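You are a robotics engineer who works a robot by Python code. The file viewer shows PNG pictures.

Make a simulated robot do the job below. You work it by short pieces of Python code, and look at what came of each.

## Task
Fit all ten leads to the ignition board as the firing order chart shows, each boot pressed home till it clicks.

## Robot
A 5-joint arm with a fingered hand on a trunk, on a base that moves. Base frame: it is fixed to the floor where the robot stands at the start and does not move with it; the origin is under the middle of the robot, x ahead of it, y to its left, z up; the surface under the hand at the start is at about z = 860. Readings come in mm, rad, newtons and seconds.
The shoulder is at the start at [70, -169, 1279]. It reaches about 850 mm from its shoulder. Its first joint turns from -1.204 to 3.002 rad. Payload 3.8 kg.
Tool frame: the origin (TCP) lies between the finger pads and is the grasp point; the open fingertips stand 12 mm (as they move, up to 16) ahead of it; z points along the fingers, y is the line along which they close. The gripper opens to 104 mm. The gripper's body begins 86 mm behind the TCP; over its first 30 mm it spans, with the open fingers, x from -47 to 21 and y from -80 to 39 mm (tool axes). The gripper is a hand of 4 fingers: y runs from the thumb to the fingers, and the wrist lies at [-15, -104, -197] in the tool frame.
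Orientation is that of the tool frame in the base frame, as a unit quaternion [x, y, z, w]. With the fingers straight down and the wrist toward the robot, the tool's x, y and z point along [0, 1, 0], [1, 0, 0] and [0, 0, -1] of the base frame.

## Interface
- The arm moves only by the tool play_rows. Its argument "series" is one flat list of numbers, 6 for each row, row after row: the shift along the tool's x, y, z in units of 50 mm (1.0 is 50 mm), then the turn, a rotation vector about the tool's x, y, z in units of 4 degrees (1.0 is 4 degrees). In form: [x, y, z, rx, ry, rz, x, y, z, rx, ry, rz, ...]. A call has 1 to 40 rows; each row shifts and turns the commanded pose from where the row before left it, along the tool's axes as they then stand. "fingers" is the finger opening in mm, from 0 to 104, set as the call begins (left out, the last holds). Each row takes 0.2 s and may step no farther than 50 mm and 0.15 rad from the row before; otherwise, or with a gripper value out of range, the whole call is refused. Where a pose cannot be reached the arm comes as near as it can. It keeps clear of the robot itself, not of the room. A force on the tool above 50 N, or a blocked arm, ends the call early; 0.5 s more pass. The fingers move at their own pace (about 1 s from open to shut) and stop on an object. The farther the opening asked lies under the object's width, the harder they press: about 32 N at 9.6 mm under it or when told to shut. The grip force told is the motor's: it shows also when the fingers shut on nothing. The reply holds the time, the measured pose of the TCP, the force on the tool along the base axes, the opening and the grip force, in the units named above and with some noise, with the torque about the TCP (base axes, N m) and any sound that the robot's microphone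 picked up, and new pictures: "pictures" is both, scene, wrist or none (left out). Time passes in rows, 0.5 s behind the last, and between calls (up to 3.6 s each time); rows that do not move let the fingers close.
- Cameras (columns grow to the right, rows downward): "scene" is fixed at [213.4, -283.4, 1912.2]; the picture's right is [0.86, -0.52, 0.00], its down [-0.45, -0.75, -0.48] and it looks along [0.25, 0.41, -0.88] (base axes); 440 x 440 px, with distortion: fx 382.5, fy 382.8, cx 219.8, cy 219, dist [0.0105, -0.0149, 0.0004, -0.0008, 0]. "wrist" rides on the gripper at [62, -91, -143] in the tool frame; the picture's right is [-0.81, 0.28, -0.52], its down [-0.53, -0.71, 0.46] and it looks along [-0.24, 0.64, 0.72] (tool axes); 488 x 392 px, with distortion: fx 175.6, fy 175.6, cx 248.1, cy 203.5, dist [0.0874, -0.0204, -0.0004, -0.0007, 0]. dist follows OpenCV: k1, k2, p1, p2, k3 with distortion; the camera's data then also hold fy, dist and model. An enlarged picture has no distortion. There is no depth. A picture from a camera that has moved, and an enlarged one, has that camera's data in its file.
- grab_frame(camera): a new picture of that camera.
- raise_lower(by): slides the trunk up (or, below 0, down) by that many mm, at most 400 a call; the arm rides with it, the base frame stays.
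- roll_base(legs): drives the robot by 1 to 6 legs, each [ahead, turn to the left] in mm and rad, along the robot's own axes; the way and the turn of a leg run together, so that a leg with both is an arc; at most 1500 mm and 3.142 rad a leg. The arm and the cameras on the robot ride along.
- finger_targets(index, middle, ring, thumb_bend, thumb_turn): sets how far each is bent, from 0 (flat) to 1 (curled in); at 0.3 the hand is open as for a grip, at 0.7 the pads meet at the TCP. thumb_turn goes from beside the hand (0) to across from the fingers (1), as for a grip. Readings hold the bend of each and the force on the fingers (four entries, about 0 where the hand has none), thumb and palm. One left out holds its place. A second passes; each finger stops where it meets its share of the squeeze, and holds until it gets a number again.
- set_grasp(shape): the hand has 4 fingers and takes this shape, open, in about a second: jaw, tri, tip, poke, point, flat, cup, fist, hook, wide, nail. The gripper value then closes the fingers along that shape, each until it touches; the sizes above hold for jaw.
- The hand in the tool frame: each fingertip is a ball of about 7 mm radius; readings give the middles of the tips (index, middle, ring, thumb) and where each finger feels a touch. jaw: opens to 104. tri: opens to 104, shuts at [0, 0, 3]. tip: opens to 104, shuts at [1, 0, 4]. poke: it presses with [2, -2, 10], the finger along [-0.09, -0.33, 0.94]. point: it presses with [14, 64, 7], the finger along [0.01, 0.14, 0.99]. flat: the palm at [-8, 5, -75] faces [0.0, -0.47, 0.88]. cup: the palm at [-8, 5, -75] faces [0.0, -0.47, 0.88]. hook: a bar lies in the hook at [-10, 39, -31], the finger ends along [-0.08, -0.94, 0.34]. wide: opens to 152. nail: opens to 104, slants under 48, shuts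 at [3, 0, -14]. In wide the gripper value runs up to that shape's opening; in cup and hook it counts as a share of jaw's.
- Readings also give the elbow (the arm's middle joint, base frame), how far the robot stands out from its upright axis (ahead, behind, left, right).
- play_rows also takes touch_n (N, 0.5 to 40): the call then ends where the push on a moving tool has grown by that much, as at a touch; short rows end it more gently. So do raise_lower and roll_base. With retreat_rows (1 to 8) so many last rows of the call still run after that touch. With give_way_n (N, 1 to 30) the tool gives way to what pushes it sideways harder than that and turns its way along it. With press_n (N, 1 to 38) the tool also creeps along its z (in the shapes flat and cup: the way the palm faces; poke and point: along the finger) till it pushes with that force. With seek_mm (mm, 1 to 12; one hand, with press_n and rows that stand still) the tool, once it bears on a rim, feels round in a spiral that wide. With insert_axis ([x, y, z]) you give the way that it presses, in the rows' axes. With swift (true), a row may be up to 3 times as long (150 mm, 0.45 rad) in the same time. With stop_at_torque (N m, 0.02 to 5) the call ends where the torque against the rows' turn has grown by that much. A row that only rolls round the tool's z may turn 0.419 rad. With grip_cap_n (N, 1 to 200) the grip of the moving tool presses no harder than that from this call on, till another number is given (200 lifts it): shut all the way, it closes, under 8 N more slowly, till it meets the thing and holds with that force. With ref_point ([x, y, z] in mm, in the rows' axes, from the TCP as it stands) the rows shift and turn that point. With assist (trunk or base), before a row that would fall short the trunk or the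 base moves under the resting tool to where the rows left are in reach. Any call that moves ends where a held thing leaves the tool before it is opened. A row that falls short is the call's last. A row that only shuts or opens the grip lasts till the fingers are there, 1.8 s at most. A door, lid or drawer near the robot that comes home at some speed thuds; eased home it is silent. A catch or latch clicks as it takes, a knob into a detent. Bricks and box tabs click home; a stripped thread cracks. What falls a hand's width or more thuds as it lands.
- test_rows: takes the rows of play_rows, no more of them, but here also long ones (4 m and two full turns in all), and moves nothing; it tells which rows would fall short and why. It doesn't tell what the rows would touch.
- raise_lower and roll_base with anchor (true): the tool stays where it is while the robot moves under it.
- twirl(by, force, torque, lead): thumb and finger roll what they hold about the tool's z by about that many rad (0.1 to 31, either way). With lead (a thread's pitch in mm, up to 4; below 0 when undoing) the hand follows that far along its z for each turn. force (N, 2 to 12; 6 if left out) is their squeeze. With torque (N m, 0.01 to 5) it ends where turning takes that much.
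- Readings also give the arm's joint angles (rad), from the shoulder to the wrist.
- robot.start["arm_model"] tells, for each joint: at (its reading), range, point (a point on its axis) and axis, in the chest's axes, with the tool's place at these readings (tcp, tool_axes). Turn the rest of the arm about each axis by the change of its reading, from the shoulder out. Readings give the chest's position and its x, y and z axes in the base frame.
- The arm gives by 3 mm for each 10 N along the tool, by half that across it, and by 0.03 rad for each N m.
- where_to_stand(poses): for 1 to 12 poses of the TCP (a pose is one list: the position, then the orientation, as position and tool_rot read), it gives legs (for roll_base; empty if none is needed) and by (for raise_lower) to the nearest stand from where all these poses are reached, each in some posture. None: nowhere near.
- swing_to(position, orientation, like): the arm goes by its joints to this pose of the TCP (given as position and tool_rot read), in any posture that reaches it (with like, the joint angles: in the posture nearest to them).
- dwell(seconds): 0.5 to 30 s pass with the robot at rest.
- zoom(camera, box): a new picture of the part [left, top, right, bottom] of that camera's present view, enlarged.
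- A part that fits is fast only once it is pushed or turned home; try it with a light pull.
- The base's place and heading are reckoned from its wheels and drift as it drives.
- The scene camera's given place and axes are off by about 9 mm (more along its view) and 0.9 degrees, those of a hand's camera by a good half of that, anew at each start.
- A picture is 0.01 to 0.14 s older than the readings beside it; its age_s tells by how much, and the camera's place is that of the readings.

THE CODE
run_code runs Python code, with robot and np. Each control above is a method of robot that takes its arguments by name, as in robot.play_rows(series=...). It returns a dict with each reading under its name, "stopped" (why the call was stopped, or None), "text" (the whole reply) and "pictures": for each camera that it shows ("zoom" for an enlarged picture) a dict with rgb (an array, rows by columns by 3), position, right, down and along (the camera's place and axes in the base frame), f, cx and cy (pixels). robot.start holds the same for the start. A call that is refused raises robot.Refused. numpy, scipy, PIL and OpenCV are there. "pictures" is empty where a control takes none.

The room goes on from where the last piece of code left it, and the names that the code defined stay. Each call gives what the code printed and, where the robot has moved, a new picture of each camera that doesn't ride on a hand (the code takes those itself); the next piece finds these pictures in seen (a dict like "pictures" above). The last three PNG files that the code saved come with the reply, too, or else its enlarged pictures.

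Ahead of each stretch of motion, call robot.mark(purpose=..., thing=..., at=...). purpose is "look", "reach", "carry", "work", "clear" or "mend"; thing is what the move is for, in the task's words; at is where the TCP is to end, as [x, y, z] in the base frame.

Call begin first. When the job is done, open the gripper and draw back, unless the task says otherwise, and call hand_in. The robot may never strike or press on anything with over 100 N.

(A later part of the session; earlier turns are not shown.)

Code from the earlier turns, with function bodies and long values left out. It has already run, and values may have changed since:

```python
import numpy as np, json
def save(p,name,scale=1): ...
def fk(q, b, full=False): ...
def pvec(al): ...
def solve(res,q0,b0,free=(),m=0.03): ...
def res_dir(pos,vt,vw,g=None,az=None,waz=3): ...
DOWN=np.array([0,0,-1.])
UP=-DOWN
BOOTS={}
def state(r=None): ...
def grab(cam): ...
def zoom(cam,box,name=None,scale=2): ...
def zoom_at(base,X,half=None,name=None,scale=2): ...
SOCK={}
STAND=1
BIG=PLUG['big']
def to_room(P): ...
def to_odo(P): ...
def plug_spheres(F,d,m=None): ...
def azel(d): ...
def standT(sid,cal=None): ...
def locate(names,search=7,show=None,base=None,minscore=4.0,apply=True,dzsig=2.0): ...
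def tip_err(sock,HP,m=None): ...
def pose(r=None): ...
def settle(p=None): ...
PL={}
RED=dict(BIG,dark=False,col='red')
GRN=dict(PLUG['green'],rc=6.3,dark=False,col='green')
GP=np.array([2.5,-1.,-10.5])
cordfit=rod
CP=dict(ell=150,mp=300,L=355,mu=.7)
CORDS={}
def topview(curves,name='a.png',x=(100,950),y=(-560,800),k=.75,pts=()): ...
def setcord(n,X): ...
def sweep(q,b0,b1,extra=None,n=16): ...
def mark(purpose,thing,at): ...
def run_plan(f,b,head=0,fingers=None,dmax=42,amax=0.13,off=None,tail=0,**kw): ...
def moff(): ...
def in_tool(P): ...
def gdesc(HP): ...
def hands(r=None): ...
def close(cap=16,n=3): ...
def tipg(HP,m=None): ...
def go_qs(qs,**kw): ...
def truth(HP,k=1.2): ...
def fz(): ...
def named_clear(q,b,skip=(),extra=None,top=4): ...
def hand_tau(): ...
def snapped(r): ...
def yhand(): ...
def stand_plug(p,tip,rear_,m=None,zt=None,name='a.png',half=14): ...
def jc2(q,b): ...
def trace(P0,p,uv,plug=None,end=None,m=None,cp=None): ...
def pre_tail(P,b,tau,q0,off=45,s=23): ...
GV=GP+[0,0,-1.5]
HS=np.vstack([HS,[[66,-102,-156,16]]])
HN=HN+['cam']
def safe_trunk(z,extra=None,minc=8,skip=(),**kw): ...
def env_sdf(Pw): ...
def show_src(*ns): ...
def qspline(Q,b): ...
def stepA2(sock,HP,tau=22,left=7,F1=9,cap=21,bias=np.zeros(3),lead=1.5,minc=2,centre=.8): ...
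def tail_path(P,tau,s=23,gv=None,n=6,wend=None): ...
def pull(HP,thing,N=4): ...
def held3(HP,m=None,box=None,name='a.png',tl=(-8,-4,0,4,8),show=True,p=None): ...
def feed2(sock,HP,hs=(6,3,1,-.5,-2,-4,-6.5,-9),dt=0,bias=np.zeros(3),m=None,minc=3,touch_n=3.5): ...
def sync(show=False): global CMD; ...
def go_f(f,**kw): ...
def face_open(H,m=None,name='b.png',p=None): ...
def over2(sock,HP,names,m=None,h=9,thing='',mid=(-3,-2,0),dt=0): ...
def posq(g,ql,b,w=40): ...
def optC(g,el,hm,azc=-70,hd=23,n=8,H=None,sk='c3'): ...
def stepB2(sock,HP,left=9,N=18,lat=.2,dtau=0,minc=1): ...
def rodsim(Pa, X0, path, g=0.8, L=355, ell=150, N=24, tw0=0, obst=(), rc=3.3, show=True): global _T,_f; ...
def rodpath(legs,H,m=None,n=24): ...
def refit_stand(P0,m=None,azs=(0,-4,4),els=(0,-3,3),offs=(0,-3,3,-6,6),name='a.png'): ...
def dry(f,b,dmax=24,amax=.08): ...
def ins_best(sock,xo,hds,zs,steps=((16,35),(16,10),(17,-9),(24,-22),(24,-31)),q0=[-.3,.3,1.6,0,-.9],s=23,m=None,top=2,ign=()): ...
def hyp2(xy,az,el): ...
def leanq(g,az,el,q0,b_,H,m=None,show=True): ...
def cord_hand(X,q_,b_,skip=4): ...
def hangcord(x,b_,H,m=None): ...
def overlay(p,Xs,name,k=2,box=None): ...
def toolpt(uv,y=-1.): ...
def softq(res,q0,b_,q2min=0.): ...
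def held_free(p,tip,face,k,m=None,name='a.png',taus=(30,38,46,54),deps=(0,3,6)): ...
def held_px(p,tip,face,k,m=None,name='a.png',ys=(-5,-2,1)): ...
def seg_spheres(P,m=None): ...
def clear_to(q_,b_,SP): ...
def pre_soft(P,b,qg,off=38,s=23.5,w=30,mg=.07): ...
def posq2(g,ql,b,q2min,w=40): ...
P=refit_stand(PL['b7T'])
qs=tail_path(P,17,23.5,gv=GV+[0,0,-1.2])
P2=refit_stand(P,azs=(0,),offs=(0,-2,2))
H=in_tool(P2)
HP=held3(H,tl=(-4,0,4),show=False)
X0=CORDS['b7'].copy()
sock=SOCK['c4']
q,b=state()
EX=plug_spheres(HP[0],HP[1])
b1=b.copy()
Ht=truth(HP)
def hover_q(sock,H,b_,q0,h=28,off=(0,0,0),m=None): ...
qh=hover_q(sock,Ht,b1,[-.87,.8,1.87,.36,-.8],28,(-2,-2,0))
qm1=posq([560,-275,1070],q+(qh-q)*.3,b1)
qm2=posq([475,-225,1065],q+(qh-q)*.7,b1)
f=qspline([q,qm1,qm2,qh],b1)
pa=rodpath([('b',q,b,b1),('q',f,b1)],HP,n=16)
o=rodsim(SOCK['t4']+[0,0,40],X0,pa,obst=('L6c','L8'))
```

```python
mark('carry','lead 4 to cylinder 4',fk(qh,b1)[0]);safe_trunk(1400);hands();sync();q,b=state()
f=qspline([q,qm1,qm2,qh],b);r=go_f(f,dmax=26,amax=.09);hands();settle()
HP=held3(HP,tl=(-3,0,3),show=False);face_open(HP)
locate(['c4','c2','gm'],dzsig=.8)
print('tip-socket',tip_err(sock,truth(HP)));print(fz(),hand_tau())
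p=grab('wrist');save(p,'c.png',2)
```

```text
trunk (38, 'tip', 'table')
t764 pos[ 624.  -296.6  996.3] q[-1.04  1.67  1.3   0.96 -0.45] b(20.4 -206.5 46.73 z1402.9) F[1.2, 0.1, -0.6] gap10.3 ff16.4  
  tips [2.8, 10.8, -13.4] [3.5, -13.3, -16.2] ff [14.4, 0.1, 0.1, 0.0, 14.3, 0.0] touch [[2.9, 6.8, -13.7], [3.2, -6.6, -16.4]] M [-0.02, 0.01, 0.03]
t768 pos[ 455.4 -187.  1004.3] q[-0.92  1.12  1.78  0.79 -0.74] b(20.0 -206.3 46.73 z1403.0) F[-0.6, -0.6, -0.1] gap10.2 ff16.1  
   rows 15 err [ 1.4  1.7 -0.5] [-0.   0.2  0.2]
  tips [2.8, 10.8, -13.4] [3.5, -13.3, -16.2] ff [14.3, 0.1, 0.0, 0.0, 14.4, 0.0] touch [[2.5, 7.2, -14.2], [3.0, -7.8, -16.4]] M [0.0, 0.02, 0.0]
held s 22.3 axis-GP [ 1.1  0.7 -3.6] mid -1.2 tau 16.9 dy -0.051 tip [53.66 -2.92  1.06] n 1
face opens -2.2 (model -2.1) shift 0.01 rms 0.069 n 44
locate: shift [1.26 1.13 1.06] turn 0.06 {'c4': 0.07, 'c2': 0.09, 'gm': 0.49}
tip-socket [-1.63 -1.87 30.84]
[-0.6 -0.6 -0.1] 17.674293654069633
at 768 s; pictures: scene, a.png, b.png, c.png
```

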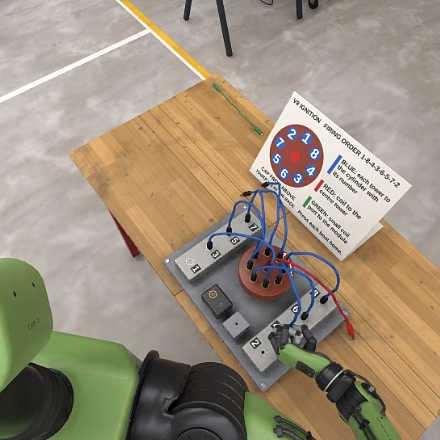

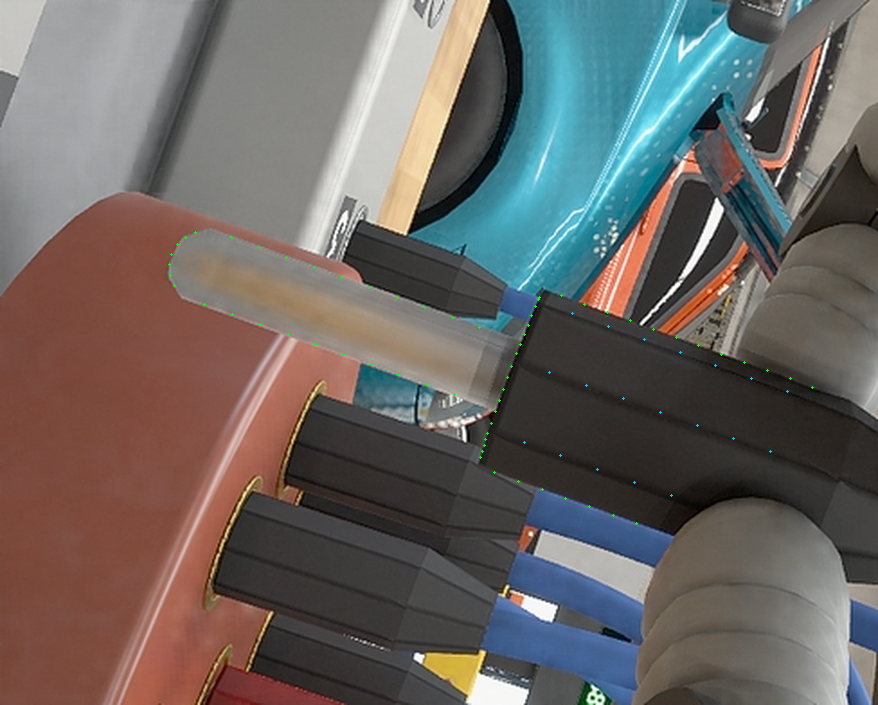

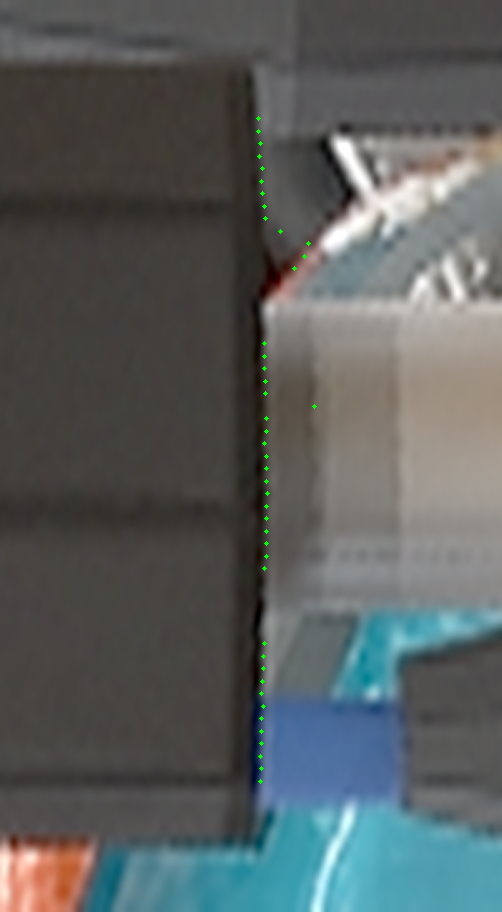

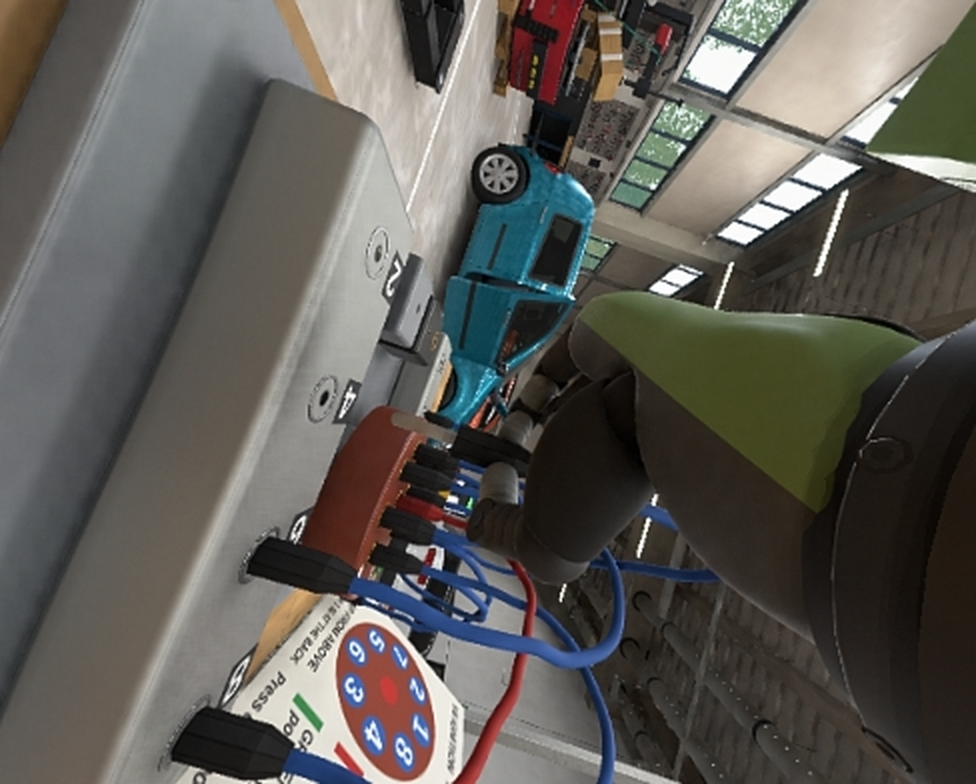

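```python
H2=over2(sock,HP,['c4','c2'],thing='lead 4 to cylinder 4')
print(fz(),hand_tau())
```

```text
[[(43, 'tip', 'cordL6c'), (48, 'tip', 'bootc6')], [(44, 'tip', 'bootc6'), (45, 'thenar', 'bankR')]]
t769 pos[ 458.  -187.4  982. ] q[-0.88  0.95  1.8   0.67 -0.8 ] b(20.0 -206.4 46.73 z1402.9) F[-0.6, 0.0, -0.8] gap9.2 ff16.1  
   rows 6 err [ 1.3  1.1 -1.4] [-0.1 -0.2 -0.1]
  tips [3.4, 11.6, -12.7] [2.1, -12.6, -15.7] ff [16.1, 0.1, 0.0, 0.0, 16.2, 0.0] touch [[2.9, 7.9, -14.1], [3.1, -7.7, -15.7]] M [0.02, -0.01, 0.02]
held s 22.0 axis-GP [ 1.4  0.5 -4.4] mid -0.5 tau 17.5 dy -0.068 tip [53.45 -4.03  0.65] n 3
face opens 18.2 (model -1.9) shift 1.17 rms 0.162 n 35
locate: shift [-0.96 -1.11 -0.64] turn -0.05 {'c4': 0.04, 'c2': 0.02}
tip-socket [ 0.49 -0.12  9.31] with the former fit [-0.16  0.86  9.05]
[-0.6  0.  -0.8] 16.554154317100473
at 770 s; pictures: scene, a.png, b.png
```

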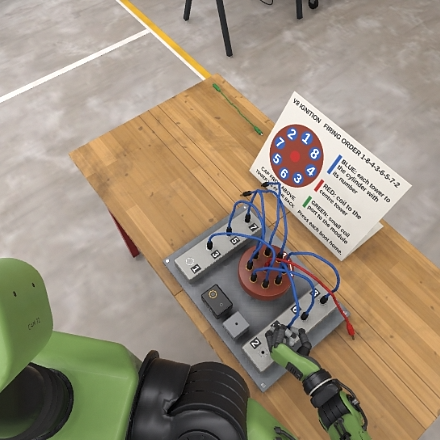

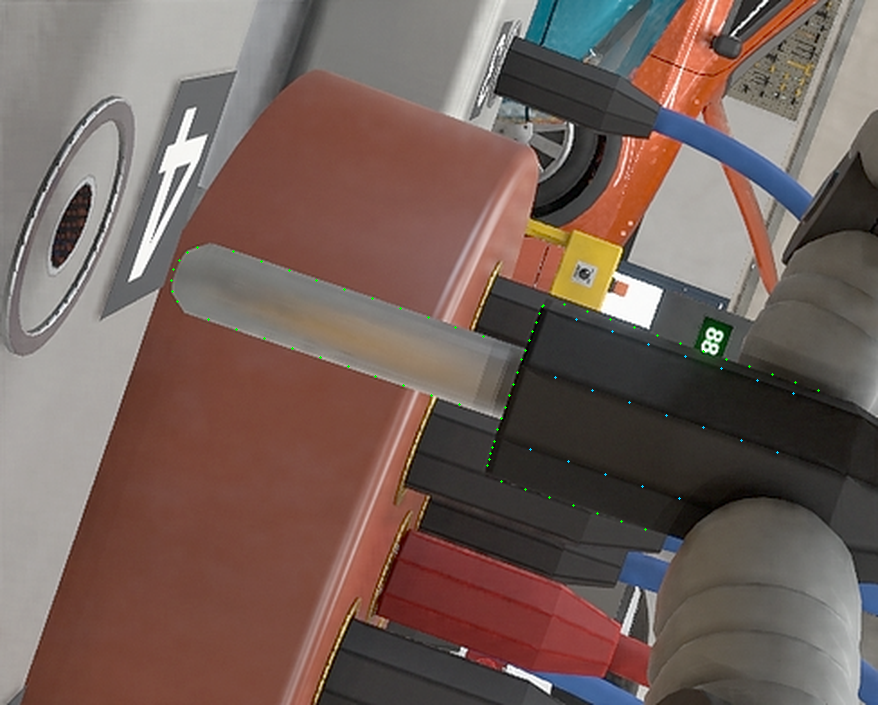

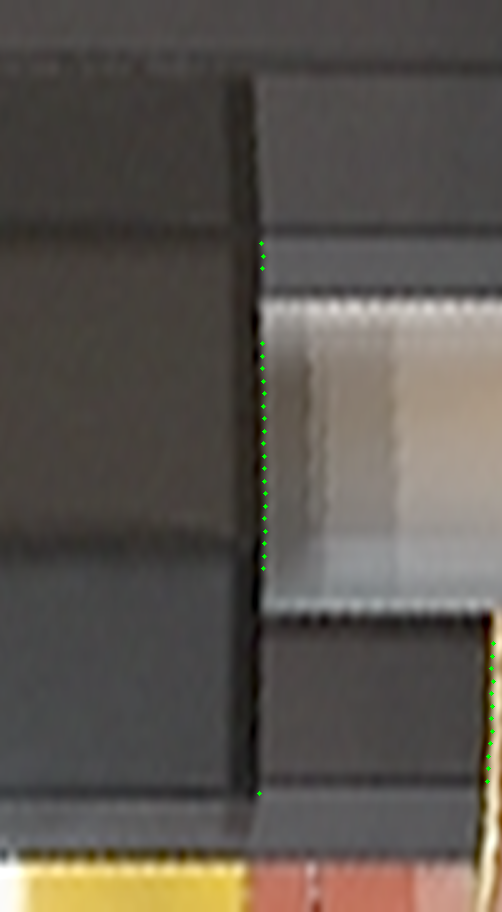

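```python
HP=H2;sync()
mark('work','press lead 4 into cylinder 4',pose()[0]-[0,0,35])
r=feed2(sock,HP)
```

```text
clear (28, 'thenar', 'bankR')
t772 pos[ 458.8 -190.4  964.9] q[-0.85  0.84  1.78  0.6  -0.8 ] b(20.0 -206.3 46.73 z1402.9) F[-0.3, 0.2, 0.1] gap9.2 ff16.1  
   rows 8 err [-0.1 -1.1  0. ] [-0.4 -0.2  0.2]
  tips [3.4, 11.6, -12.7] [2.1, -12.6, -15.7] ff [15.9, 0.0, 0.1, 0.0, 16.1, 0.0] touch [[2.2, 8.4, -14.0], [2.8, -7.9, -16.3]] M [0.0, -0.01, 0.02]
tip-socket [-1.05 -0.46 -6.92]
at 772 s; pictures: scene, a.png
```

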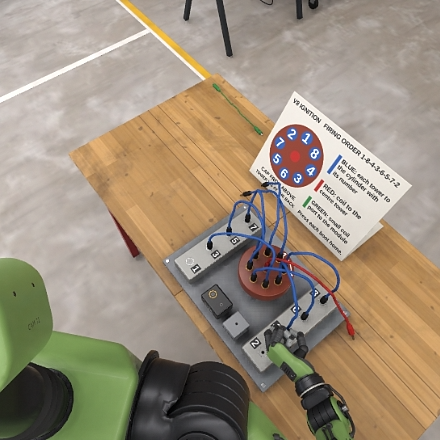

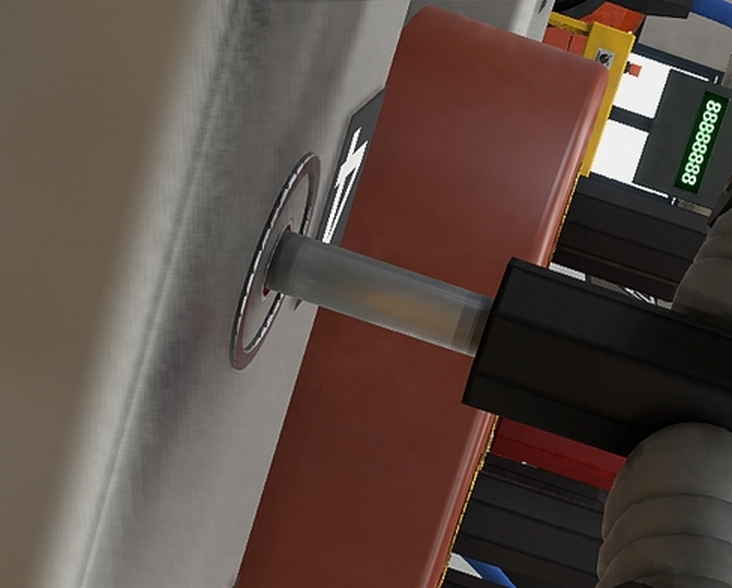

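```python
r=stepA2(sock,HP,tau=22,bias=-1*yhand(),left=8)
_=zoom_at(grab('wrist'),sock+[0,0,15],45,'a.png',1.5)
```

```text
gh [-0.83 -0.69 45.11] clear [(26, 'thenar', 'bankR'), (24, 'thenar', 'bankR'), (23, 'thenar', 'bankR'), (21, 'thenar', 'bankR'), (18, 'thenar', 'bankR'), (16, 'thenar', 'bankR')]
t773 pos[ 461.1 -190.4  946.5] q[-0.84  0.79  1.81  0.47 -0.77] b(19.0 -205.3 46.73 z1402.1) F[-0.5, 0.0, 10.6] gap9.2 ff20.8  ['mean force: [-0.52, 0.04, 12.26]']
   rows 8 err [-1.6  2.1  1.8] [-0.5 -0.1 -0. ]
  tips [3.4, 11.6, -12.7] [0.6, -14.0, -15.7] ff [20.4, 0.0, 0.1, 0.1, 19.9, 0.0] touch [[3.1, 8.6, -14.5], [2.0, -7.9, -15.6]] M [0.0, 0.12, -0.05]
  grip pt [ 0.61 -0.29 28.09] s 22.0
  moment at pin [ 0.1  -0.05] shift [-0.6 -1.1]
at 773 s; pictures: scene, a.png
```

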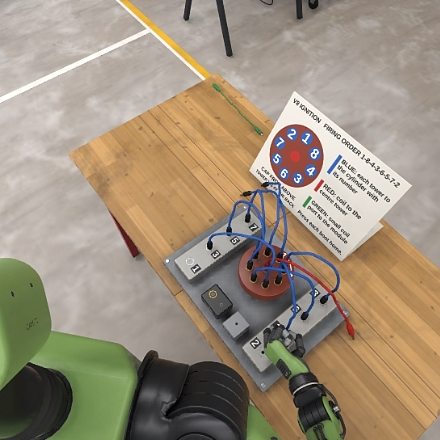

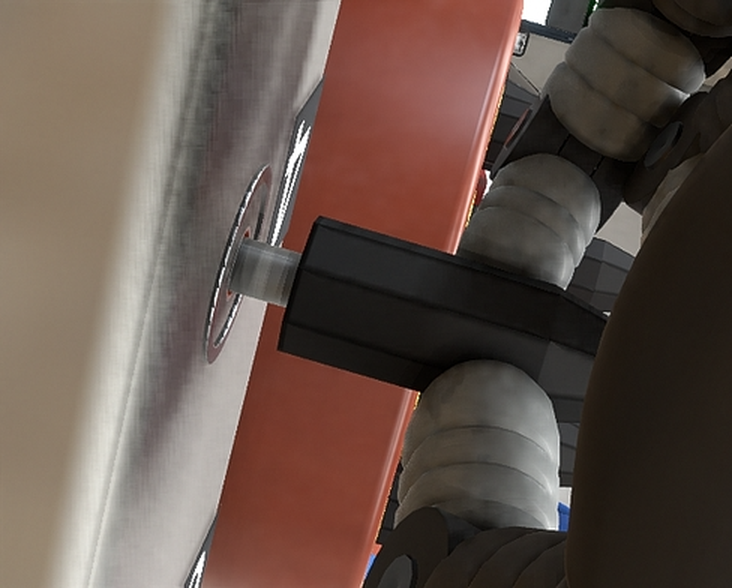

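```python
r=stepB2(sock,HP,left=8.5,N=18,dtau=1.5);print(snapped(r),[l for l in r['text'].split('\n') if 'heard' in l])
_=zoom_at(grab('wrist'),sock+[0,0,15],45,'a.png',1.5)
```

```text
moment at pin [ 0.1  -0.05] shift [-0.6 -1.1]
clear (10, 'thenar', 'bankR') tau 21.913374845086498
t775 pos[ 461.4 -190.1  938.8] q[-0.83  0.74  1.81  0.43 -0.76] b(17.7 -206.6 46.72 z1402.1) F[0.7, -1.8, 20.5] gap9.5 ff20.9  ['mean force: [0.99, 0.21, 19.09]', 'heard: snap']
   rows 8 err [-1.8  5.2  5.8] [-0.8 -0.1  0.3]
  tips [3.4, 11.6, -12.7] [0.1, -12.4, -17.4] ff [20.2, 0.1, 0.1, 0.0, 22.0, 0.0] touch [[3.4, 7.8, -13.8], [1.6, -8.0, -15.0]] M [-0.06, 0.22, 0.02]
  grip pt [ 0.27 -0.96 19.59] s 22.0
  moment at pin [0.09 0.01] shift [ 0.1 -1.1]
True ['heard: snap']
at 775 s; pictures: scene, a.png
```

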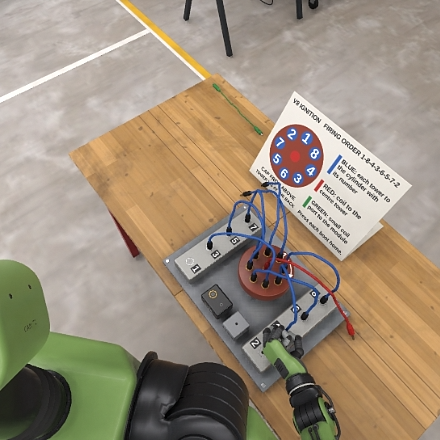

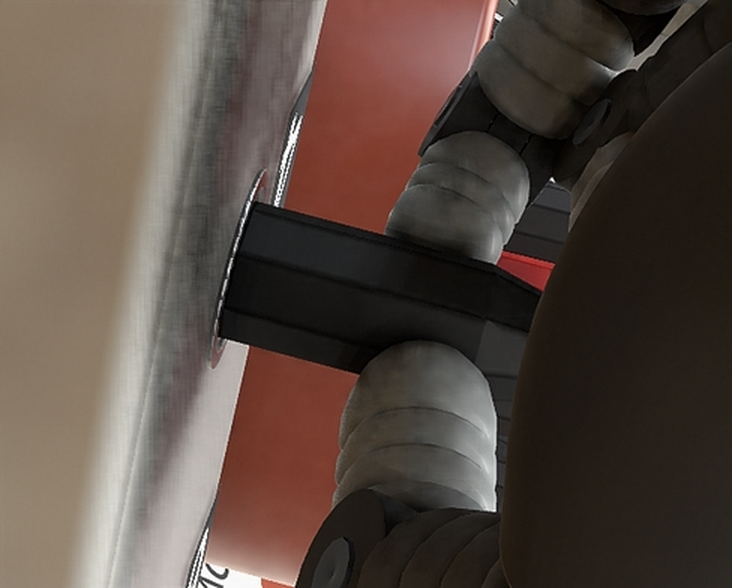

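```python
r=pull(HP,'lead 4 at cylinder 4')
_=zoom_at(grab('wrist'),sock+[0,0,15],45,'a.png',1.5)
ps=zoom('scene',[200,200,380,380]);save(ps,'b.png',2)
```

```text
t776 pos[ 461.4 -191.1  941.4] q[-0.84  0.77  1.81  0.44 -0.75] b(19.2 -206.3 46.74 z1403.0) F[-1.4, 3.9, -4.1] gap8.7 ff21.1  ['mean force: [-2.49, 3.27, -3.97]']
   rows 6 err [-0.1  0.8 -0.9] [ 0.  -0.1  0.1]
moved [-0.93  0.06  2.45]
at 776 s; pictures: scene, a.png, b.png
```

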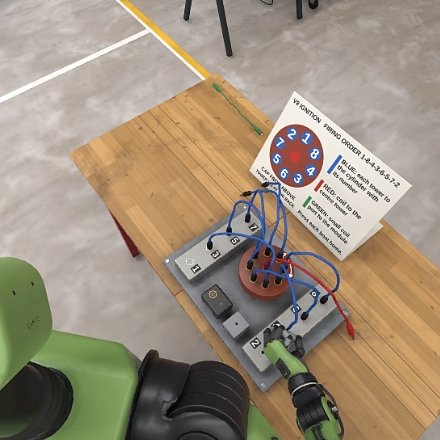

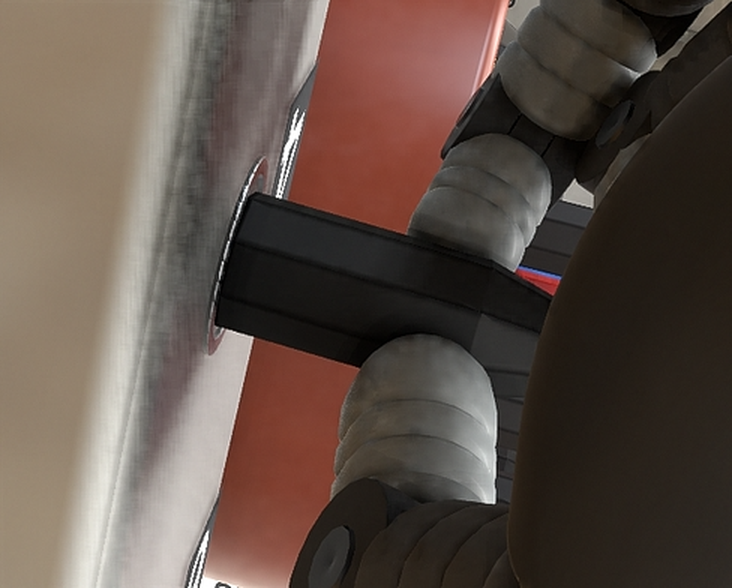

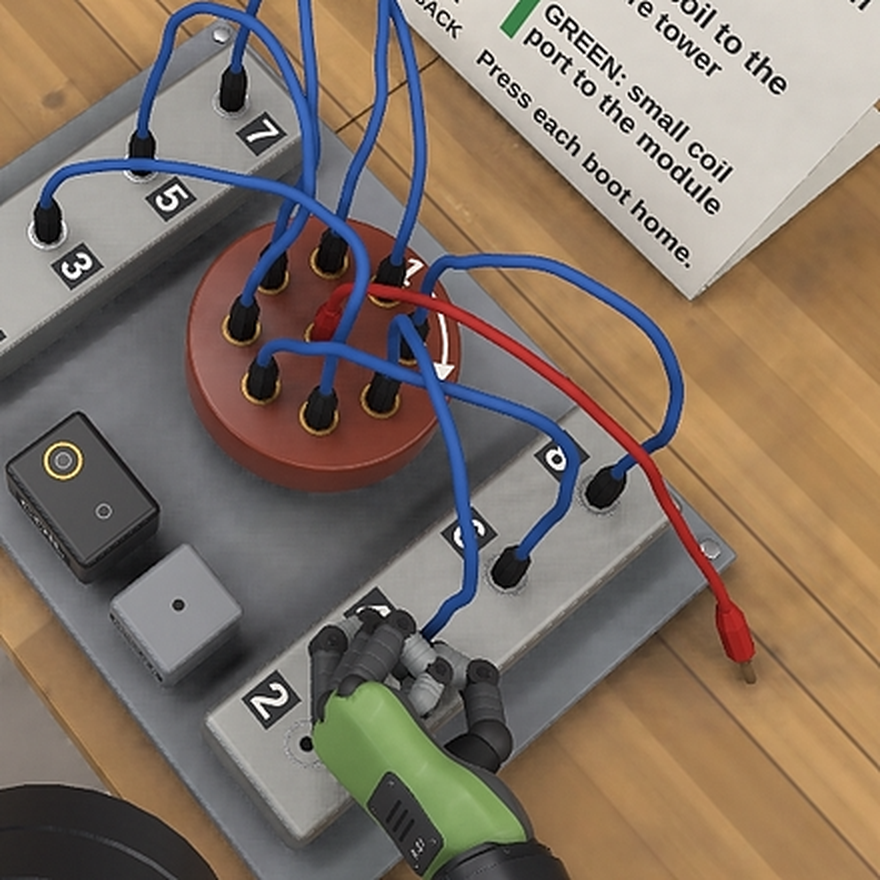

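```python
BOOTS['c4']=SOCK['c4'].copy()
def dn(uv,k=2.): uv=np.array(uv,float)/k;return np.vstack([np.linspace(uv[i],uv[i+1],6)[:-1] for i in range(len(uv)-1)])
top=lambda n:SOCK[n]+[0,0,BIG['L']]
X,T=trace(top('t4'),ps,dn([(385,380),(394,350),(397,330),(402,320),(415,340),(440,400),(460,460),(470,530),(468,590),(445,615),(430,635)]),end=(top('c4'),DOWN));setcord('L4c',X[:17]);print(X[:17:2].round(0).tolist())
X,T=trace(top('t6'),ps,dn([(262,365),(270,347),(310,345),(350,353),(400,372),(450,392),(520,410),(560,432),(572,470),(560,510),(525,550)]),end=(top('c6'),DOWN));setcord('L6c',X[:17]);print(X[:17:2].round(0).tolist())
S1=grab('scene');q,b=state();pz=zoom_at(S1,np.array([625,-282,890.]),22);Pr=stand_plug(pz,(183.5,244),(128,85),m=RED,name='c.png')
F,d,u=Pr
for hd in(46.72,52,56,60):
  for z in(1300,1330,1360,1400):
    b_=np.array([b[0],b[1],np.radians(hd),z]);ta=17
    q_,_,e=solve(res_dir(to_odo(F-d*23.5),pvec(90-ta),d,g=GP),[-0.98,1.6,1.33,.9,-0.45],b_,m=.05)
    if e<1: print(hd,z,ta,q_,np.round(azel(fk(q_,b_)[1][:,2])),'sv%.0f'%jc2(q_,b_),[c for c in named_clear(q_,b_,(),None,6) if c[2]!='cordred'][:2])
print('coil')
o=ins_best(SOCK['coil'],b[:2],[46.72,52,56,60,65,70,76,82],[1300,1350,1400,1440,1474],q0=[-0.6,0.2,1.9,0.1,-1.1],top=40)
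```

```text
top 1115 rms 1.5
[[515.0, -64.0, 987.0], [514.0, -64.0, 1031.0], [507.0, -73.0, 1074.0], [494.0, -99.0, 1107.0], [477.0, -138.0, 1115.0], [463.0, -173.0, 1091.0], [456.0, -187.0, 1050.0], [454.0, -186.0, 1006.0], [455.0, -182.0, 962.0]]
top 1107 rms 2.8
[[464.0, -24.0, 987.0], [461.0, -32.0, 1030.0], [463.0, -51.0, 1070.0], [476.0, -81.0, 1100.0], [500.0, -117.0, 1107.0], [524.0, -149.0, 1088.0], [533.0, -168.0, 1050.0], [529.0, -173.0, 1006.0], [525.0, -173.0, 962.0]]
face [ 620.82 -265.79  885.02] az -78.1 el -55.0 fit 82/99 0.07
46.72 1300 17 [-1.1   1.8   1.35  0.94 -0.5 ] [ 63. -47.] sv32 [(19, 'tip', 'plate'), (29, 'tip', 'table')]
46.72 1330 17 [-1.01  1.62  1.52  0.58 -0.53] [ 44. -40.] sv41 [(9, 'tip', 'plate'), (23, 'tip', 'table')]
46.72 1360 17 [-0.84  1.25  1.7   0.08 -0.72] [ 21. -27.] sv22 [(0, 'finger', 'plate'), (17, 'finger', 'table')]
46.72 1400 17 [-0.65  0.9   1.64 -0.07 -0.99] [ 10. -19.] sv38 [(-4, 'finger', 'plate'), (12, 'palm', 'bankR')]
52 1360 17 [-1.02  1.47  1.46  0.56 -0.6 ] [ 42. -39.] sv52 [(8, 'tip', 'plate'), (23, 'tip', 'table')]
52 1400 17 [-0.83  1.11  1.56  0.17 -0.8 ] [ 21. -27.] sv39 [(0, 'finger', 'plate'), (17, 'finger', 'table')]
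56 1360 17 [-1.1   1.49  1.33  0.77 -0.6 ] [ 52. -43.] sv59 [(13, 'tip', 'plate'), (25, 'tip', 'table')]
56 1400 17 [-0.94  1.21  1.45  0.4  -0.71] [ 31. -33.] sv53 [(4, 'tip', 'plate'), (20, 'tip', 'table')]
60 1400 17 [-1.02  1.25  1.33  0.59 -0.68] [ 40. -38.] sv68 [(7, 'tip', 'plate'), (22, 'tip', 'table')]
coil
     hd 56 z 1474 [-0.58 -0.09  1.75  0.08 -1.39] zaz [14, 15, 15, 15, 15] (14, 'thenar', 'coil') sv73
     hd 60 z 1400 [-0.71 -0.    2.07 -0.13 -1.31] zaz [21, 21, 21, 20, 20] (12, 'thenar', 'coil') sv74
     hd 60 z 1440 [-0.66 -0.    1.91 -0.01 -1.31] zaz [21, 21, 21, 20, 20] (12, 'thenar', 'coil') sv74
     hd 60 z 1474 [-0.62 -0.    1.76  0.09 -1.31] zaz [21, 22, 22, 20, 20] (12, 'thenar', 'coil') sv73
     hd 65 z 1474 [-0.67  0.11  1.77  0.14 -1.21] zaz [32, 31, 30, 28, 28] (10, 'thenar', 'coil') sv72
     hd 65 z 1400 [-0.77  0.2   2.08 -0.06 -1.16] zaz [43, 37, 34, 31, 31] (9, 'thenar', 'coil') sv72
     hd 65 z 1440 [-0.72  0.14  1.92  0.04 -1.19] zaz [35, 33, 31, 29, 29] (9, 'thenar', 'coil') sv73
     hd 70 z 1440 [-0.78  0.3   1.9   0.13 -1.08] zaz [52, 46, 43, 39, 39] (8, 'thenar', 'coil') sv72
     hd 70 z 1474 [-0.72  0.23  1.76  0.21 -1.12] zaz [44, 41, 39, 36, 36] (8, 'thenar', 'coil') sv71
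     hd 76 z 1474 [-0.79  0.37  1.72  0.33 -1.03] zaz [60, 54, 51, 48, 47] (8, 'thenar', 'coil') sv71
     hd 70 z 1400 [-0.85  0.44  2.04  0.08 -1.01] zaz [74, 58, 51, 46, 44] (-5, 'wrist', 'cordL4c') sv67
     hd 76 z 1440 [-0.86  0.49  1.84  0.3  -0.98] zaz [73, 63, 58, 54, 52] (-6, 'wrist', 'cordL4c') sv73
     hd 82 z 1474 [-0.85  0.49  1.65  0.48 -0.97] zaz [75, 67, 63, 60, 58] (-11, 'wrist', 'cordL4c') sv72
     hd 76 z 1400 [-0.94  0.72  1.94  0.34 -0.89] zaz [95, 81, 72, 67, 63] (-31, 'wrist', 'cordL4c') sv69
     hd 65 z 1300 [-0.93  1.24  2.17  0.33 -0.67] zaz [112, 101, 91, 87, 79] (-33, 'wrist', 'cordL4c') sv27
     hd 76 z 1350 [-1.04  1.2   1.92  0.64 -0.79] zaz [123, 109, 99, 98, 92] (-34, 'fore', 'cordL6c') sv58
     hd 70 z 1350 [-0.95  0.89  2.12  0.23 -0.81] zaz [105, 90, 78, 73, 65] (-36, 'wrist', 'cordL4c') sv36
     hd 82 z 1400 [-1.02  0.9   1.81  0.6  -0.86] zaz [109, 96, 88, 85, 81] (-36, 'wrist', 'cordL4c') sv83
     hd 65 z 1350 [-0.83  0.35  2.26 -0.17 -1.06] zaz [86, 62, 45, 38, 36] (-39, 'fore', 'cordL4c') sv47
     hd 82 z 1440 [-0.93  0.64  1.75  0.49 -0.92] zaz [89, 78, 72, 68, 66] (-42, 'fore', 'cordL4c') sv76
     hd 70 z 1300 [-1.01  1.51  1.97  0.74 -0.71] zaz [129, 118, 109, 109, 104] (-45, 'fore', 'cordL8') sv52
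at 776 s; pictures: c.png
```

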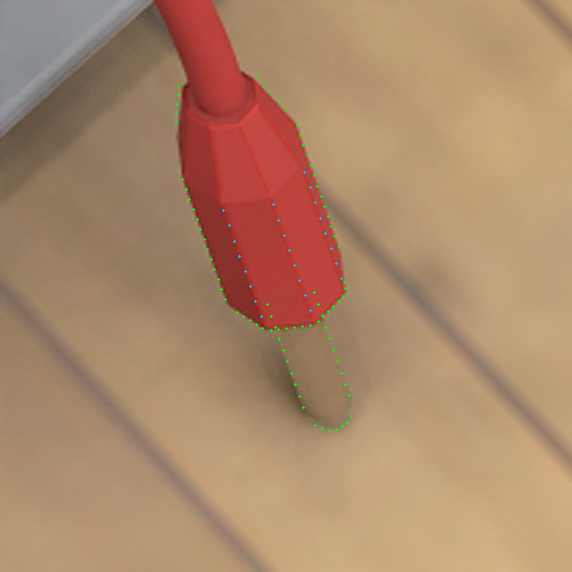

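```python
show_src('env_sdf');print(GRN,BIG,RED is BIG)
def hand_pose(g,az,tau):
    # tool frame with the grip point at g, plug upright, fingers pointing along az
    z=np.array([np.cos(np.radians(az))*np.cos(np.radians(tau)),np.sin(np.radians(az))*np.cos(np.radians(tau)),-np.sin(np.radians(tau))]);y=np.array([-np.sin(np.radians(az)),np.cos(np.radians(az)),0]);x=np.cross(y,z);R=np.c_[x,y,z];return g-R@GP,R
WR=np.array([[-15,-104,-197,45.]])
def hand_clear(g,az,tau,skip=('tip',)):
    t,R=hand_pose(g,az,tau);S_=np.vstack([HS,WR]);nm=HN+['wrist'];o=env_sdf(S_[:,:3]@R.T+t);L=[]
    for k,v in o.items():
        d=v-S_[:,3]
        if k in('coil','mod','bankR','bankL','cap'): d=np.where([n=='tip' for n in nm],99,d)
        i=d.argmin();L.append((round(float(d[i])),nm[i],k))
    return sorted(L)[:2]
def with_(boots,cords,fn):
    for n in boots: BOOTS[n]=SOCK[n].copy()
    for n,(a,c) in cords.items(): setcord(n,cordfit(top(a),UP,CP['ell'],CP['mp'],L=CP['L'],N=16,end=(top(c),DOWN))[0][:17])
    try: fn()
    finally:
        for n in boots: BOOTS.pop(n)
        for n in cords: setcord(n,None)
def scan(n,s=20,azs=range(-60,101,10),tau=23):
    print(n,' '.join('%d:%s'%(a,'%d%s/%s'%hand_clear(SOCK[n]+[0,0,s],a,tau)[0]) for a in azs))
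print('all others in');with_(['coil','c2','c1'],{'Rc':('tc','coil'),'L2c':('t2','c2'),'L1c':('t1','c1')},lambda:(scan('gc'),scan('gm')))
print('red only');with_(['coil'],{'Rc':('tc','coil')},lambda:(scan('gc'),scan('gm'),scan('c2'),scan('c1')))
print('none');scan('coil');scan('gc')
```

```text
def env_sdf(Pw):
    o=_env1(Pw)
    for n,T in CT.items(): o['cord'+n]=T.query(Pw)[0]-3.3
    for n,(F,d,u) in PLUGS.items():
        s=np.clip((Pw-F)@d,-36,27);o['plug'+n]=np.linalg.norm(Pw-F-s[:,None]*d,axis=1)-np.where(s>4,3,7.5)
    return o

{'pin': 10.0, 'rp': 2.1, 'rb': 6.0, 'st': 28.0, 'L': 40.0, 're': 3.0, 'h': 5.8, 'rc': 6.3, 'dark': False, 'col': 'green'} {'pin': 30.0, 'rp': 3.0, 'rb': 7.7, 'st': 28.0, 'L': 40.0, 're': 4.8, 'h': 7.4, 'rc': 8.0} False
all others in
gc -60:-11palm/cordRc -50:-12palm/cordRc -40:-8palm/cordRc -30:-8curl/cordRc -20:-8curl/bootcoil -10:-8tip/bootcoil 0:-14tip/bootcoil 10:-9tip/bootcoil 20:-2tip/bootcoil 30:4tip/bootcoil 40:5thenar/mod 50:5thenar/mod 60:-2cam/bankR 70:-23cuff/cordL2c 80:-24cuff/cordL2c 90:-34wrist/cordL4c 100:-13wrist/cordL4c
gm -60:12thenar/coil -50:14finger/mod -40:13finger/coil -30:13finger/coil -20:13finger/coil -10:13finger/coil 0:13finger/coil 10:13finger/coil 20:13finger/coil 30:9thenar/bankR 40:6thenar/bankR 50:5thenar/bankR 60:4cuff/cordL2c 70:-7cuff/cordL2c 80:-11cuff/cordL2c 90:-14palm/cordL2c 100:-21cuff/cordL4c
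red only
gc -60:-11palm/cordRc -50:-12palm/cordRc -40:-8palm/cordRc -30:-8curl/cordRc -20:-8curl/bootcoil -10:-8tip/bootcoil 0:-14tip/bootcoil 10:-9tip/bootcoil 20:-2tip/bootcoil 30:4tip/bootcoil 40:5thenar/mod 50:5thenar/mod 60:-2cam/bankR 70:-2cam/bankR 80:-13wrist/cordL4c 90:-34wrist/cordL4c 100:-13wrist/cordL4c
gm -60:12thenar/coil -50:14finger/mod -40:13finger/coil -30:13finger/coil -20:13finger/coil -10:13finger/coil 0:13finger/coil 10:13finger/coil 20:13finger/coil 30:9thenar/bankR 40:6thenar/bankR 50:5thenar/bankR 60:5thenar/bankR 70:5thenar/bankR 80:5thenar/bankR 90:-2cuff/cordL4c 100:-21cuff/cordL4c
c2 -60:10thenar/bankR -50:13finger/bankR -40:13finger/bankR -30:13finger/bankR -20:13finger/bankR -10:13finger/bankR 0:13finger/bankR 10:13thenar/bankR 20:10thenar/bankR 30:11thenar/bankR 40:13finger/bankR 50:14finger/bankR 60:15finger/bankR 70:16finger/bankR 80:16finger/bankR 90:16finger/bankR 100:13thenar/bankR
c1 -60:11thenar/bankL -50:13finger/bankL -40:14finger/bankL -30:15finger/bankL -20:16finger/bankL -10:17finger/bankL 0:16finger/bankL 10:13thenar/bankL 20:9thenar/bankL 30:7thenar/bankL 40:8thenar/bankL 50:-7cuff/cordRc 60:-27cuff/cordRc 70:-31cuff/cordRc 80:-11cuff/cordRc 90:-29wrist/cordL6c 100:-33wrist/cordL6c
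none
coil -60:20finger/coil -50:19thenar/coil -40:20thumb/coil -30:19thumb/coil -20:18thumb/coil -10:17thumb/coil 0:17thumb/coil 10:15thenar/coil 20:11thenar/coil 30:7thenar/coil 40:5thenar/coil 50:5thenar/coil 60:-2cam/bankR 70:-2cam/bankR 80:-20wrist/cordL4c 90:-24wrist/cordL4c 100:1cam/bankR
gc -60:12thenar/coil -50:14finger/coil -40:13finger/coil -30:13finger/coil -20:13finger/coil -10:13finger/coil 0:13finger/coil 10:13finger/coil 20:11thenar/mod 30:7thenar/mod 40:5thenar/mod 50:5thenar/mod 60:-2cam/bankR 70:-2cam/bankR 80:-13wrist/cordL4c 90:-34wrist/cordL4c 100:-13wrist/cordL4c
at 776 s; pictures: none, as the robot has not moved
```

```python
PL['redT']=Pr;sync();q,b=state();ZG=1313;bg=b.copy();bg[3]=ZG
qg,_=pre_tail(Pr,bg,17,[-1.05,1.72,1.4,.8,-.5],off=38,s=23.5);print(np.round(azel(fk(qg,bg)[1][:,2])),jc2(qg,bg));qp=pre_soft(Pr,bg,qg)
print('pre at high trunk',to_room(fk(qp,b)[0]+fk(qp,b)[1]@GP))
g0=to_room(fk(q,b)[0]+fk(q,b)[1]@GP);zh=fk(q,b)[1][:,2]*[1,1,0];zh=standT(STAND)[0]@zh/np.linalg.norm(zh)
q1=posq(g0-zh*22+[0,0,10],q+(qp-q)*.05,b,20);q2=posq(g0-zh*36+[12,-28,36],q+(qp-q)*.2,b,20);q3=posq([520,-272,1010],q+(qp-q)*.6,b)
f=qspline([q,q1,q2,q3,qp],b)
for s in np.r_[0,.02,.04,np.linspace(0.06,1,12)]: x=f(s);t_,R_=fk(x,b);print('%.2f'%s,to_room(t_+R_@GP).round(0),x,np.round(azel(R_[:,2])),named_clear(x,b,(),None,2))
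print(sweep(qp,b,bg));run_plan(f,b,head=1,off=moff(),dmax=34,amax=.12,dry=True)
```

```text
grasp [-1.06  1.73  1.42  0.8  -0.48] 0.0 [(8, 'curl', 'cordred'), (15, 'tip', 'plate'), (27, 'tip', 'table')] pre [-1.1   1.77  1.29  1.09 -0.51] 16.1 [(26, 'tip', 'cordred'), (48, 'tip', 'plate')]
[ 55. -45.] 37.94635130655356
pre [-1.04  1.66  1.29  1.09 -0.49] [-0.6 -0.1 -2.5] tau 12 dy -0.13 [ 66. -42.] [(32, 'tip', 'cordred'), (50, 'tip', 'plate'), (55, 'tip', 'table')]
pre at high trunk [ 608.37 -276.16 1016.75]
0.00 [ 458. -181.  944.] [-0.84  0.77  1.81  0.44 -0.75] [ 35. -23.] [(-1, 'curl', 'bootc4'), (1, 'curl', 'cordL4c')]
0.02 [ 454. -183.  946.] [-0.86  0.79  1.82  0.46 -0.75] [ 37. -23.] [(4, 'curl', 'bootc4'), (5, 'curl', 'cordL4c')]
0.04 [ 451. -186.  948.] [-0.87  0.81  1.82  0.47 -0.75] [ 38. -24.] [(8, 'tip', 'bootc4'), (9, 'curl', 'cordL4c')]
0.06 [ 447. -188.  950.] [-0.89  0.82  1.82  0.49 -0.75] [ 39. -24.] [(10, 'tip', 'bootc4'), (13, 'curl', 'cordL4c')]
0.15 [ 436. -200.  959.] [-0.94  0.91  1.81  0.6  -0.75] [ 46. -23.] [(21, 'tip', 'bootc4'), (25, 'tip', 'cordL4c')]
0.23 [ 434. -214.  968.] [-0.98  1.    1.76  0.73 -0.75] [ 52. -23.] [(32, 'tip', 'bootc4'), (34, 'tip', 'cordL4c')]
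0.32 [ 440. -228.  978.] [-1.    1.09  1.7   0.87 -0.75] [ 59. -22.] [(39, 'tip', 'cordL4c'), (40, 'tip', 'bootc4')]
0.40 [ 453. -241.  987.] [-1.01  1.17  1.63  0.99 -0.73] [ 64. -22.] [(44, 'tip', 'cordL4c'), (49, 'tip', 'bootc4')]
0.49 [ 470. -252.  994.] [-1.    1.24  1.56  1.08 -0.7 ] [ 67. -23.] [(49, 'tip', 'cordL4c'), (58, 'tip', 'bootc4')]
0.57 [ 491. -260. 1000.] [-1.    1.3   1.49  1.13 -0.66] [ 69. -25.] [(55, 'tip', 'cordL4c'), (66, 'tip', 'bootc4')]
0.66 [ 513. -268. 1005.] [-1.    1.37  1.44  1.17 -0.62] [ 70. -27.] [(67, 'tip', 'cordL4c'), (78, 'tip', 'bootc4')]
0.74 [ 536. -273. 1008.] [-1.    1.44  1.39  1.17 -0.59] [ 70. -31.] [(81, 'tip', 'cordL4c'), (85, 'tip', 'cordred')]
0.83 [ 560. -276. 1011.] [-1.01  1.51  1.35  1.16 -0.55] [ 70. -35.] [(80, 'tip', 'cordred'), (86, 'tip', 'cordL6c')]
0.91 [ 584. -277. 1014.] [-1.02  1.59  1.32  1.13 -0.52] [ 68. -39.] [(76, 'tip', 'cordred'), (89, 'tip', 'cordL6c')]
1.00 [ 608. -276. 1017.] [-1.04  1.66  1.29  1.09 -0.49] [ 66. -42.] [(69, 'tip', 'cordred'), (87, 'curl', 'cordL8')]
((31.5, 'tip', 'cordred'), np.float64(1.0))
12 every row is in reach
at 776 s; pictures: scene
```

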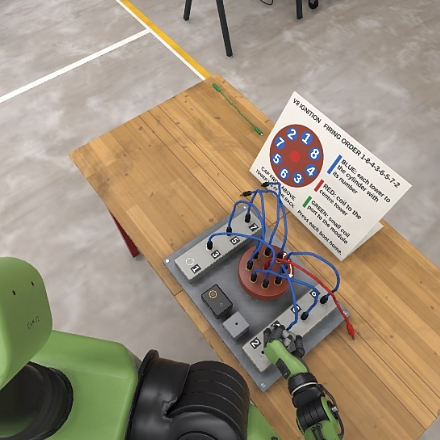

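```python
mark('clear','let go of lead 4 and go on to the red lead',fk(qp,b)[0]);go_f(f,head=1,fingers=25,dmax=34)
mark('reach',"the red lead's free boot",fk(qp,bg)[0]);safe_trunk(ZG);sync();print(named_clear(*state()))
P=refit_stand(PL['redT'],m=RED);print(PL['redT'][0],azel(PL['redT'][1]))
qs=tail_path(P,17,24.5,gv=GV+[0,0,-1.2]);go_qs(qs,dry=True)
```

```text
t781 pos[ 600.7 -290.7 1011.5] q[-1.04  1.67  1.29  1.1  -0.48] b(20.0 -205.7 46.73 z1402.1) F[-0.2, 0.0, 0.1] gap25.0 ff0.1  
   rows 12 err [-0.3 -1.  -0.1] [-0.3 -0.2  0.2]
trunk (51, 'tip', 'plate')
t782 pos[ 601.5 -288.5  921.9] q[-1.04  1.67  1.29  1.09 -0.49] b(20.2 -207.4 46.73 z1313.3) F[0.5, -0.5, 0.5] gap25.0 ff0.0  
[(32, 'tip', 'cordred'), (51, 'tip', 'plate'), (56, 'tip', 'table'), (65, 'tip', 'bankR')]
face [ 619.47 -264.41  887.45] az -75.3 el -57.3 fit 86/96 0.07 fc 1.0
[ 620.82 -265.79  885.02] (np.float64(-78.08265570987562), np.float64(-54.99760549694064))
[-1.03  1.67  1.33  1.02 -0.5 ] [-1.3  2.5 27.7] tau 15 dy -0.11 [(24, 'tip', 'cordred'), (41, 'tip', 'plate')]
[-1.03  1.67  1.37  0.94 -0.51] [-0.5  0.8 18.4] tau 15 dy -0.08 [(15, 'tip', 'cordred'), (30, 'tip', 'plate')]
[-1.03  1.68  1.41  0.86 -0.52] [-0.  -0.  10.2] tau 16 dy -0.05 [(9, 'tip', 'cordred'), (21, 'tip', 'plate')]
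[-1.03  1.68  1.43  0.8  -0.52] [-0.  -0.   4.4] tau 17 dy -0.02 [(7, 'tip', 'cordred'), (15, 'tip', 'plate')]
[-1.03  1.68  1.45  0.77 -0.53] [-0.  -0.   1.1] tau 17 dy -0.01 [(6, 'tip', 'cordred'), (12, 'tip', 'plate')]
[-1.03  1.68  1.45  0.76 -0.53] [0. 0. 0.] tau 17 dy 0.00 [(6, 'tip', 'cordred'), (11, 'tip', 'plate')]
res 0.0 [ 66. -42.] [ 54. -42.]
6 every row is in reach
at 782 s; pictures: scene, a.png
```

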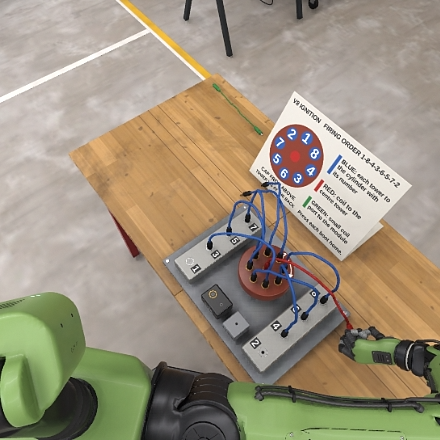

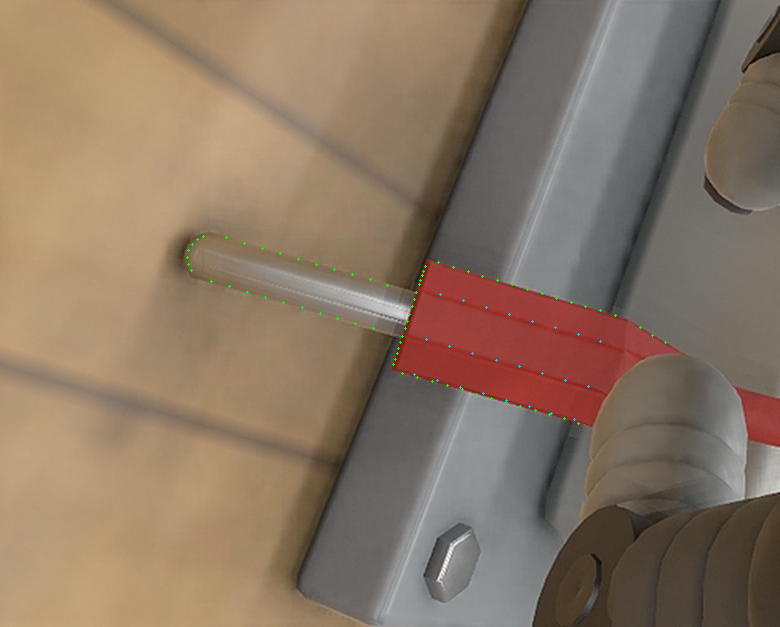

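```python
mark('reach',"the red lead's free boot",fk(qs[-1],state()[1])[0]);r=go_qs(qs,touch_n=6);hands();settle()
P2=refit_stand(P,m=RED,azs=(0,),offs=(0,-2,2));H=in_tool(P2);print(gdesc(H));print(gdesc(in_tool(P)))
```

```text
t784 pos[ 610.6 -261.6  896.5] q[-1.03  1.69  1.45  0.76 -0.53] b(20.2 -206.2 46.73 z1311.9) F[-0.4, 0.1, 0.6] gap25.0 ff0.0  
   rows 6 err [-0.8  1.  -0.1] [-0.3 -0.   0. ]
  tips [2.1, 20.7, -13.7] [2.3, -19.7, -15.0] ff [0.1, 0.0, 0.0, 0.1, 0.1, 0.0] touch None M [0.0, 0.0, -0.01]
face [ 619.81 -263.56  886.38] az -75.3 el -56.2 fit 66/85 0.08 fc 1.0
s 23.4 axis-GP [ 0.9 -1.  -3.2] mid 0.5 tau 16.2 dy -0.014
s 22.8 axis-GP [ 1.4 -1.5 -4.7] mid 0.5 tau 17.1 dy -0.003
at 784 s; pictures: scene, a.png
```

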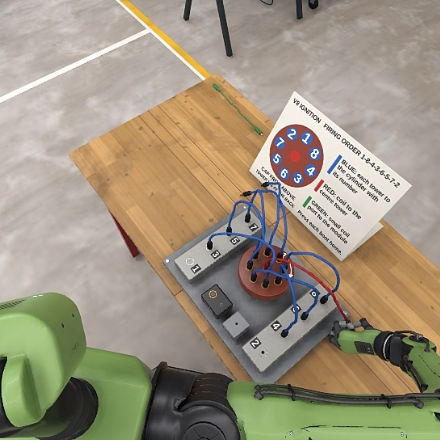

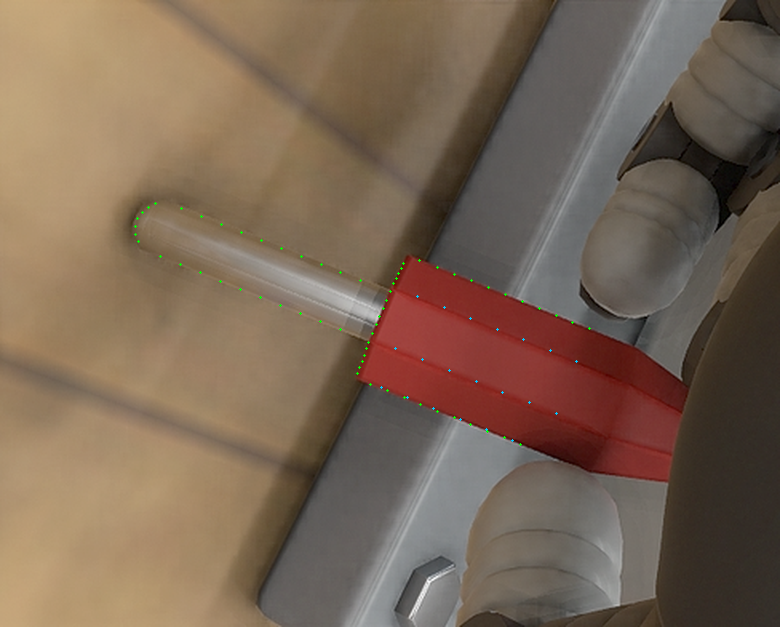

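```python
r=close(16,5);settle();HP=held3(H,m=RED,tl=(-4,0,4),show=False);face_open(HP,RED)
```

```text
t787 pos[ 610.5 -261.7  896.7] q[-1.03  1.69  1.45  0.76 -0.53] b(20.0 -206.2 46.73 z1312.0) F[-0.6, -0.3, 0.6] gap6.1 ff15.3  ['mean force: [0.17, -0.11, 0.2]']
  tips [3.0, 9.1, -12.4] [3.5, -13.9, -14.8] ff [18.3, 0.0, 0.2, 0.1, 19.6, 0.0] touch [[3.9, 5.0, -15.4], [2.0, -8.9, -15.5]] M [-0.05, -0.04, 0.01]
held s 25.5 axis-GP [-0.3 -1.2 -3.7] mid -2.4 tau -1.2 dy -0.195 tip [ 56.58 -13.03 -15.3 ] n 1
face opens -4.2 (model 17.3) shift 0.87 rms 0.103 n 33
at 787 s; pictures: scene, a.png, b.png
```

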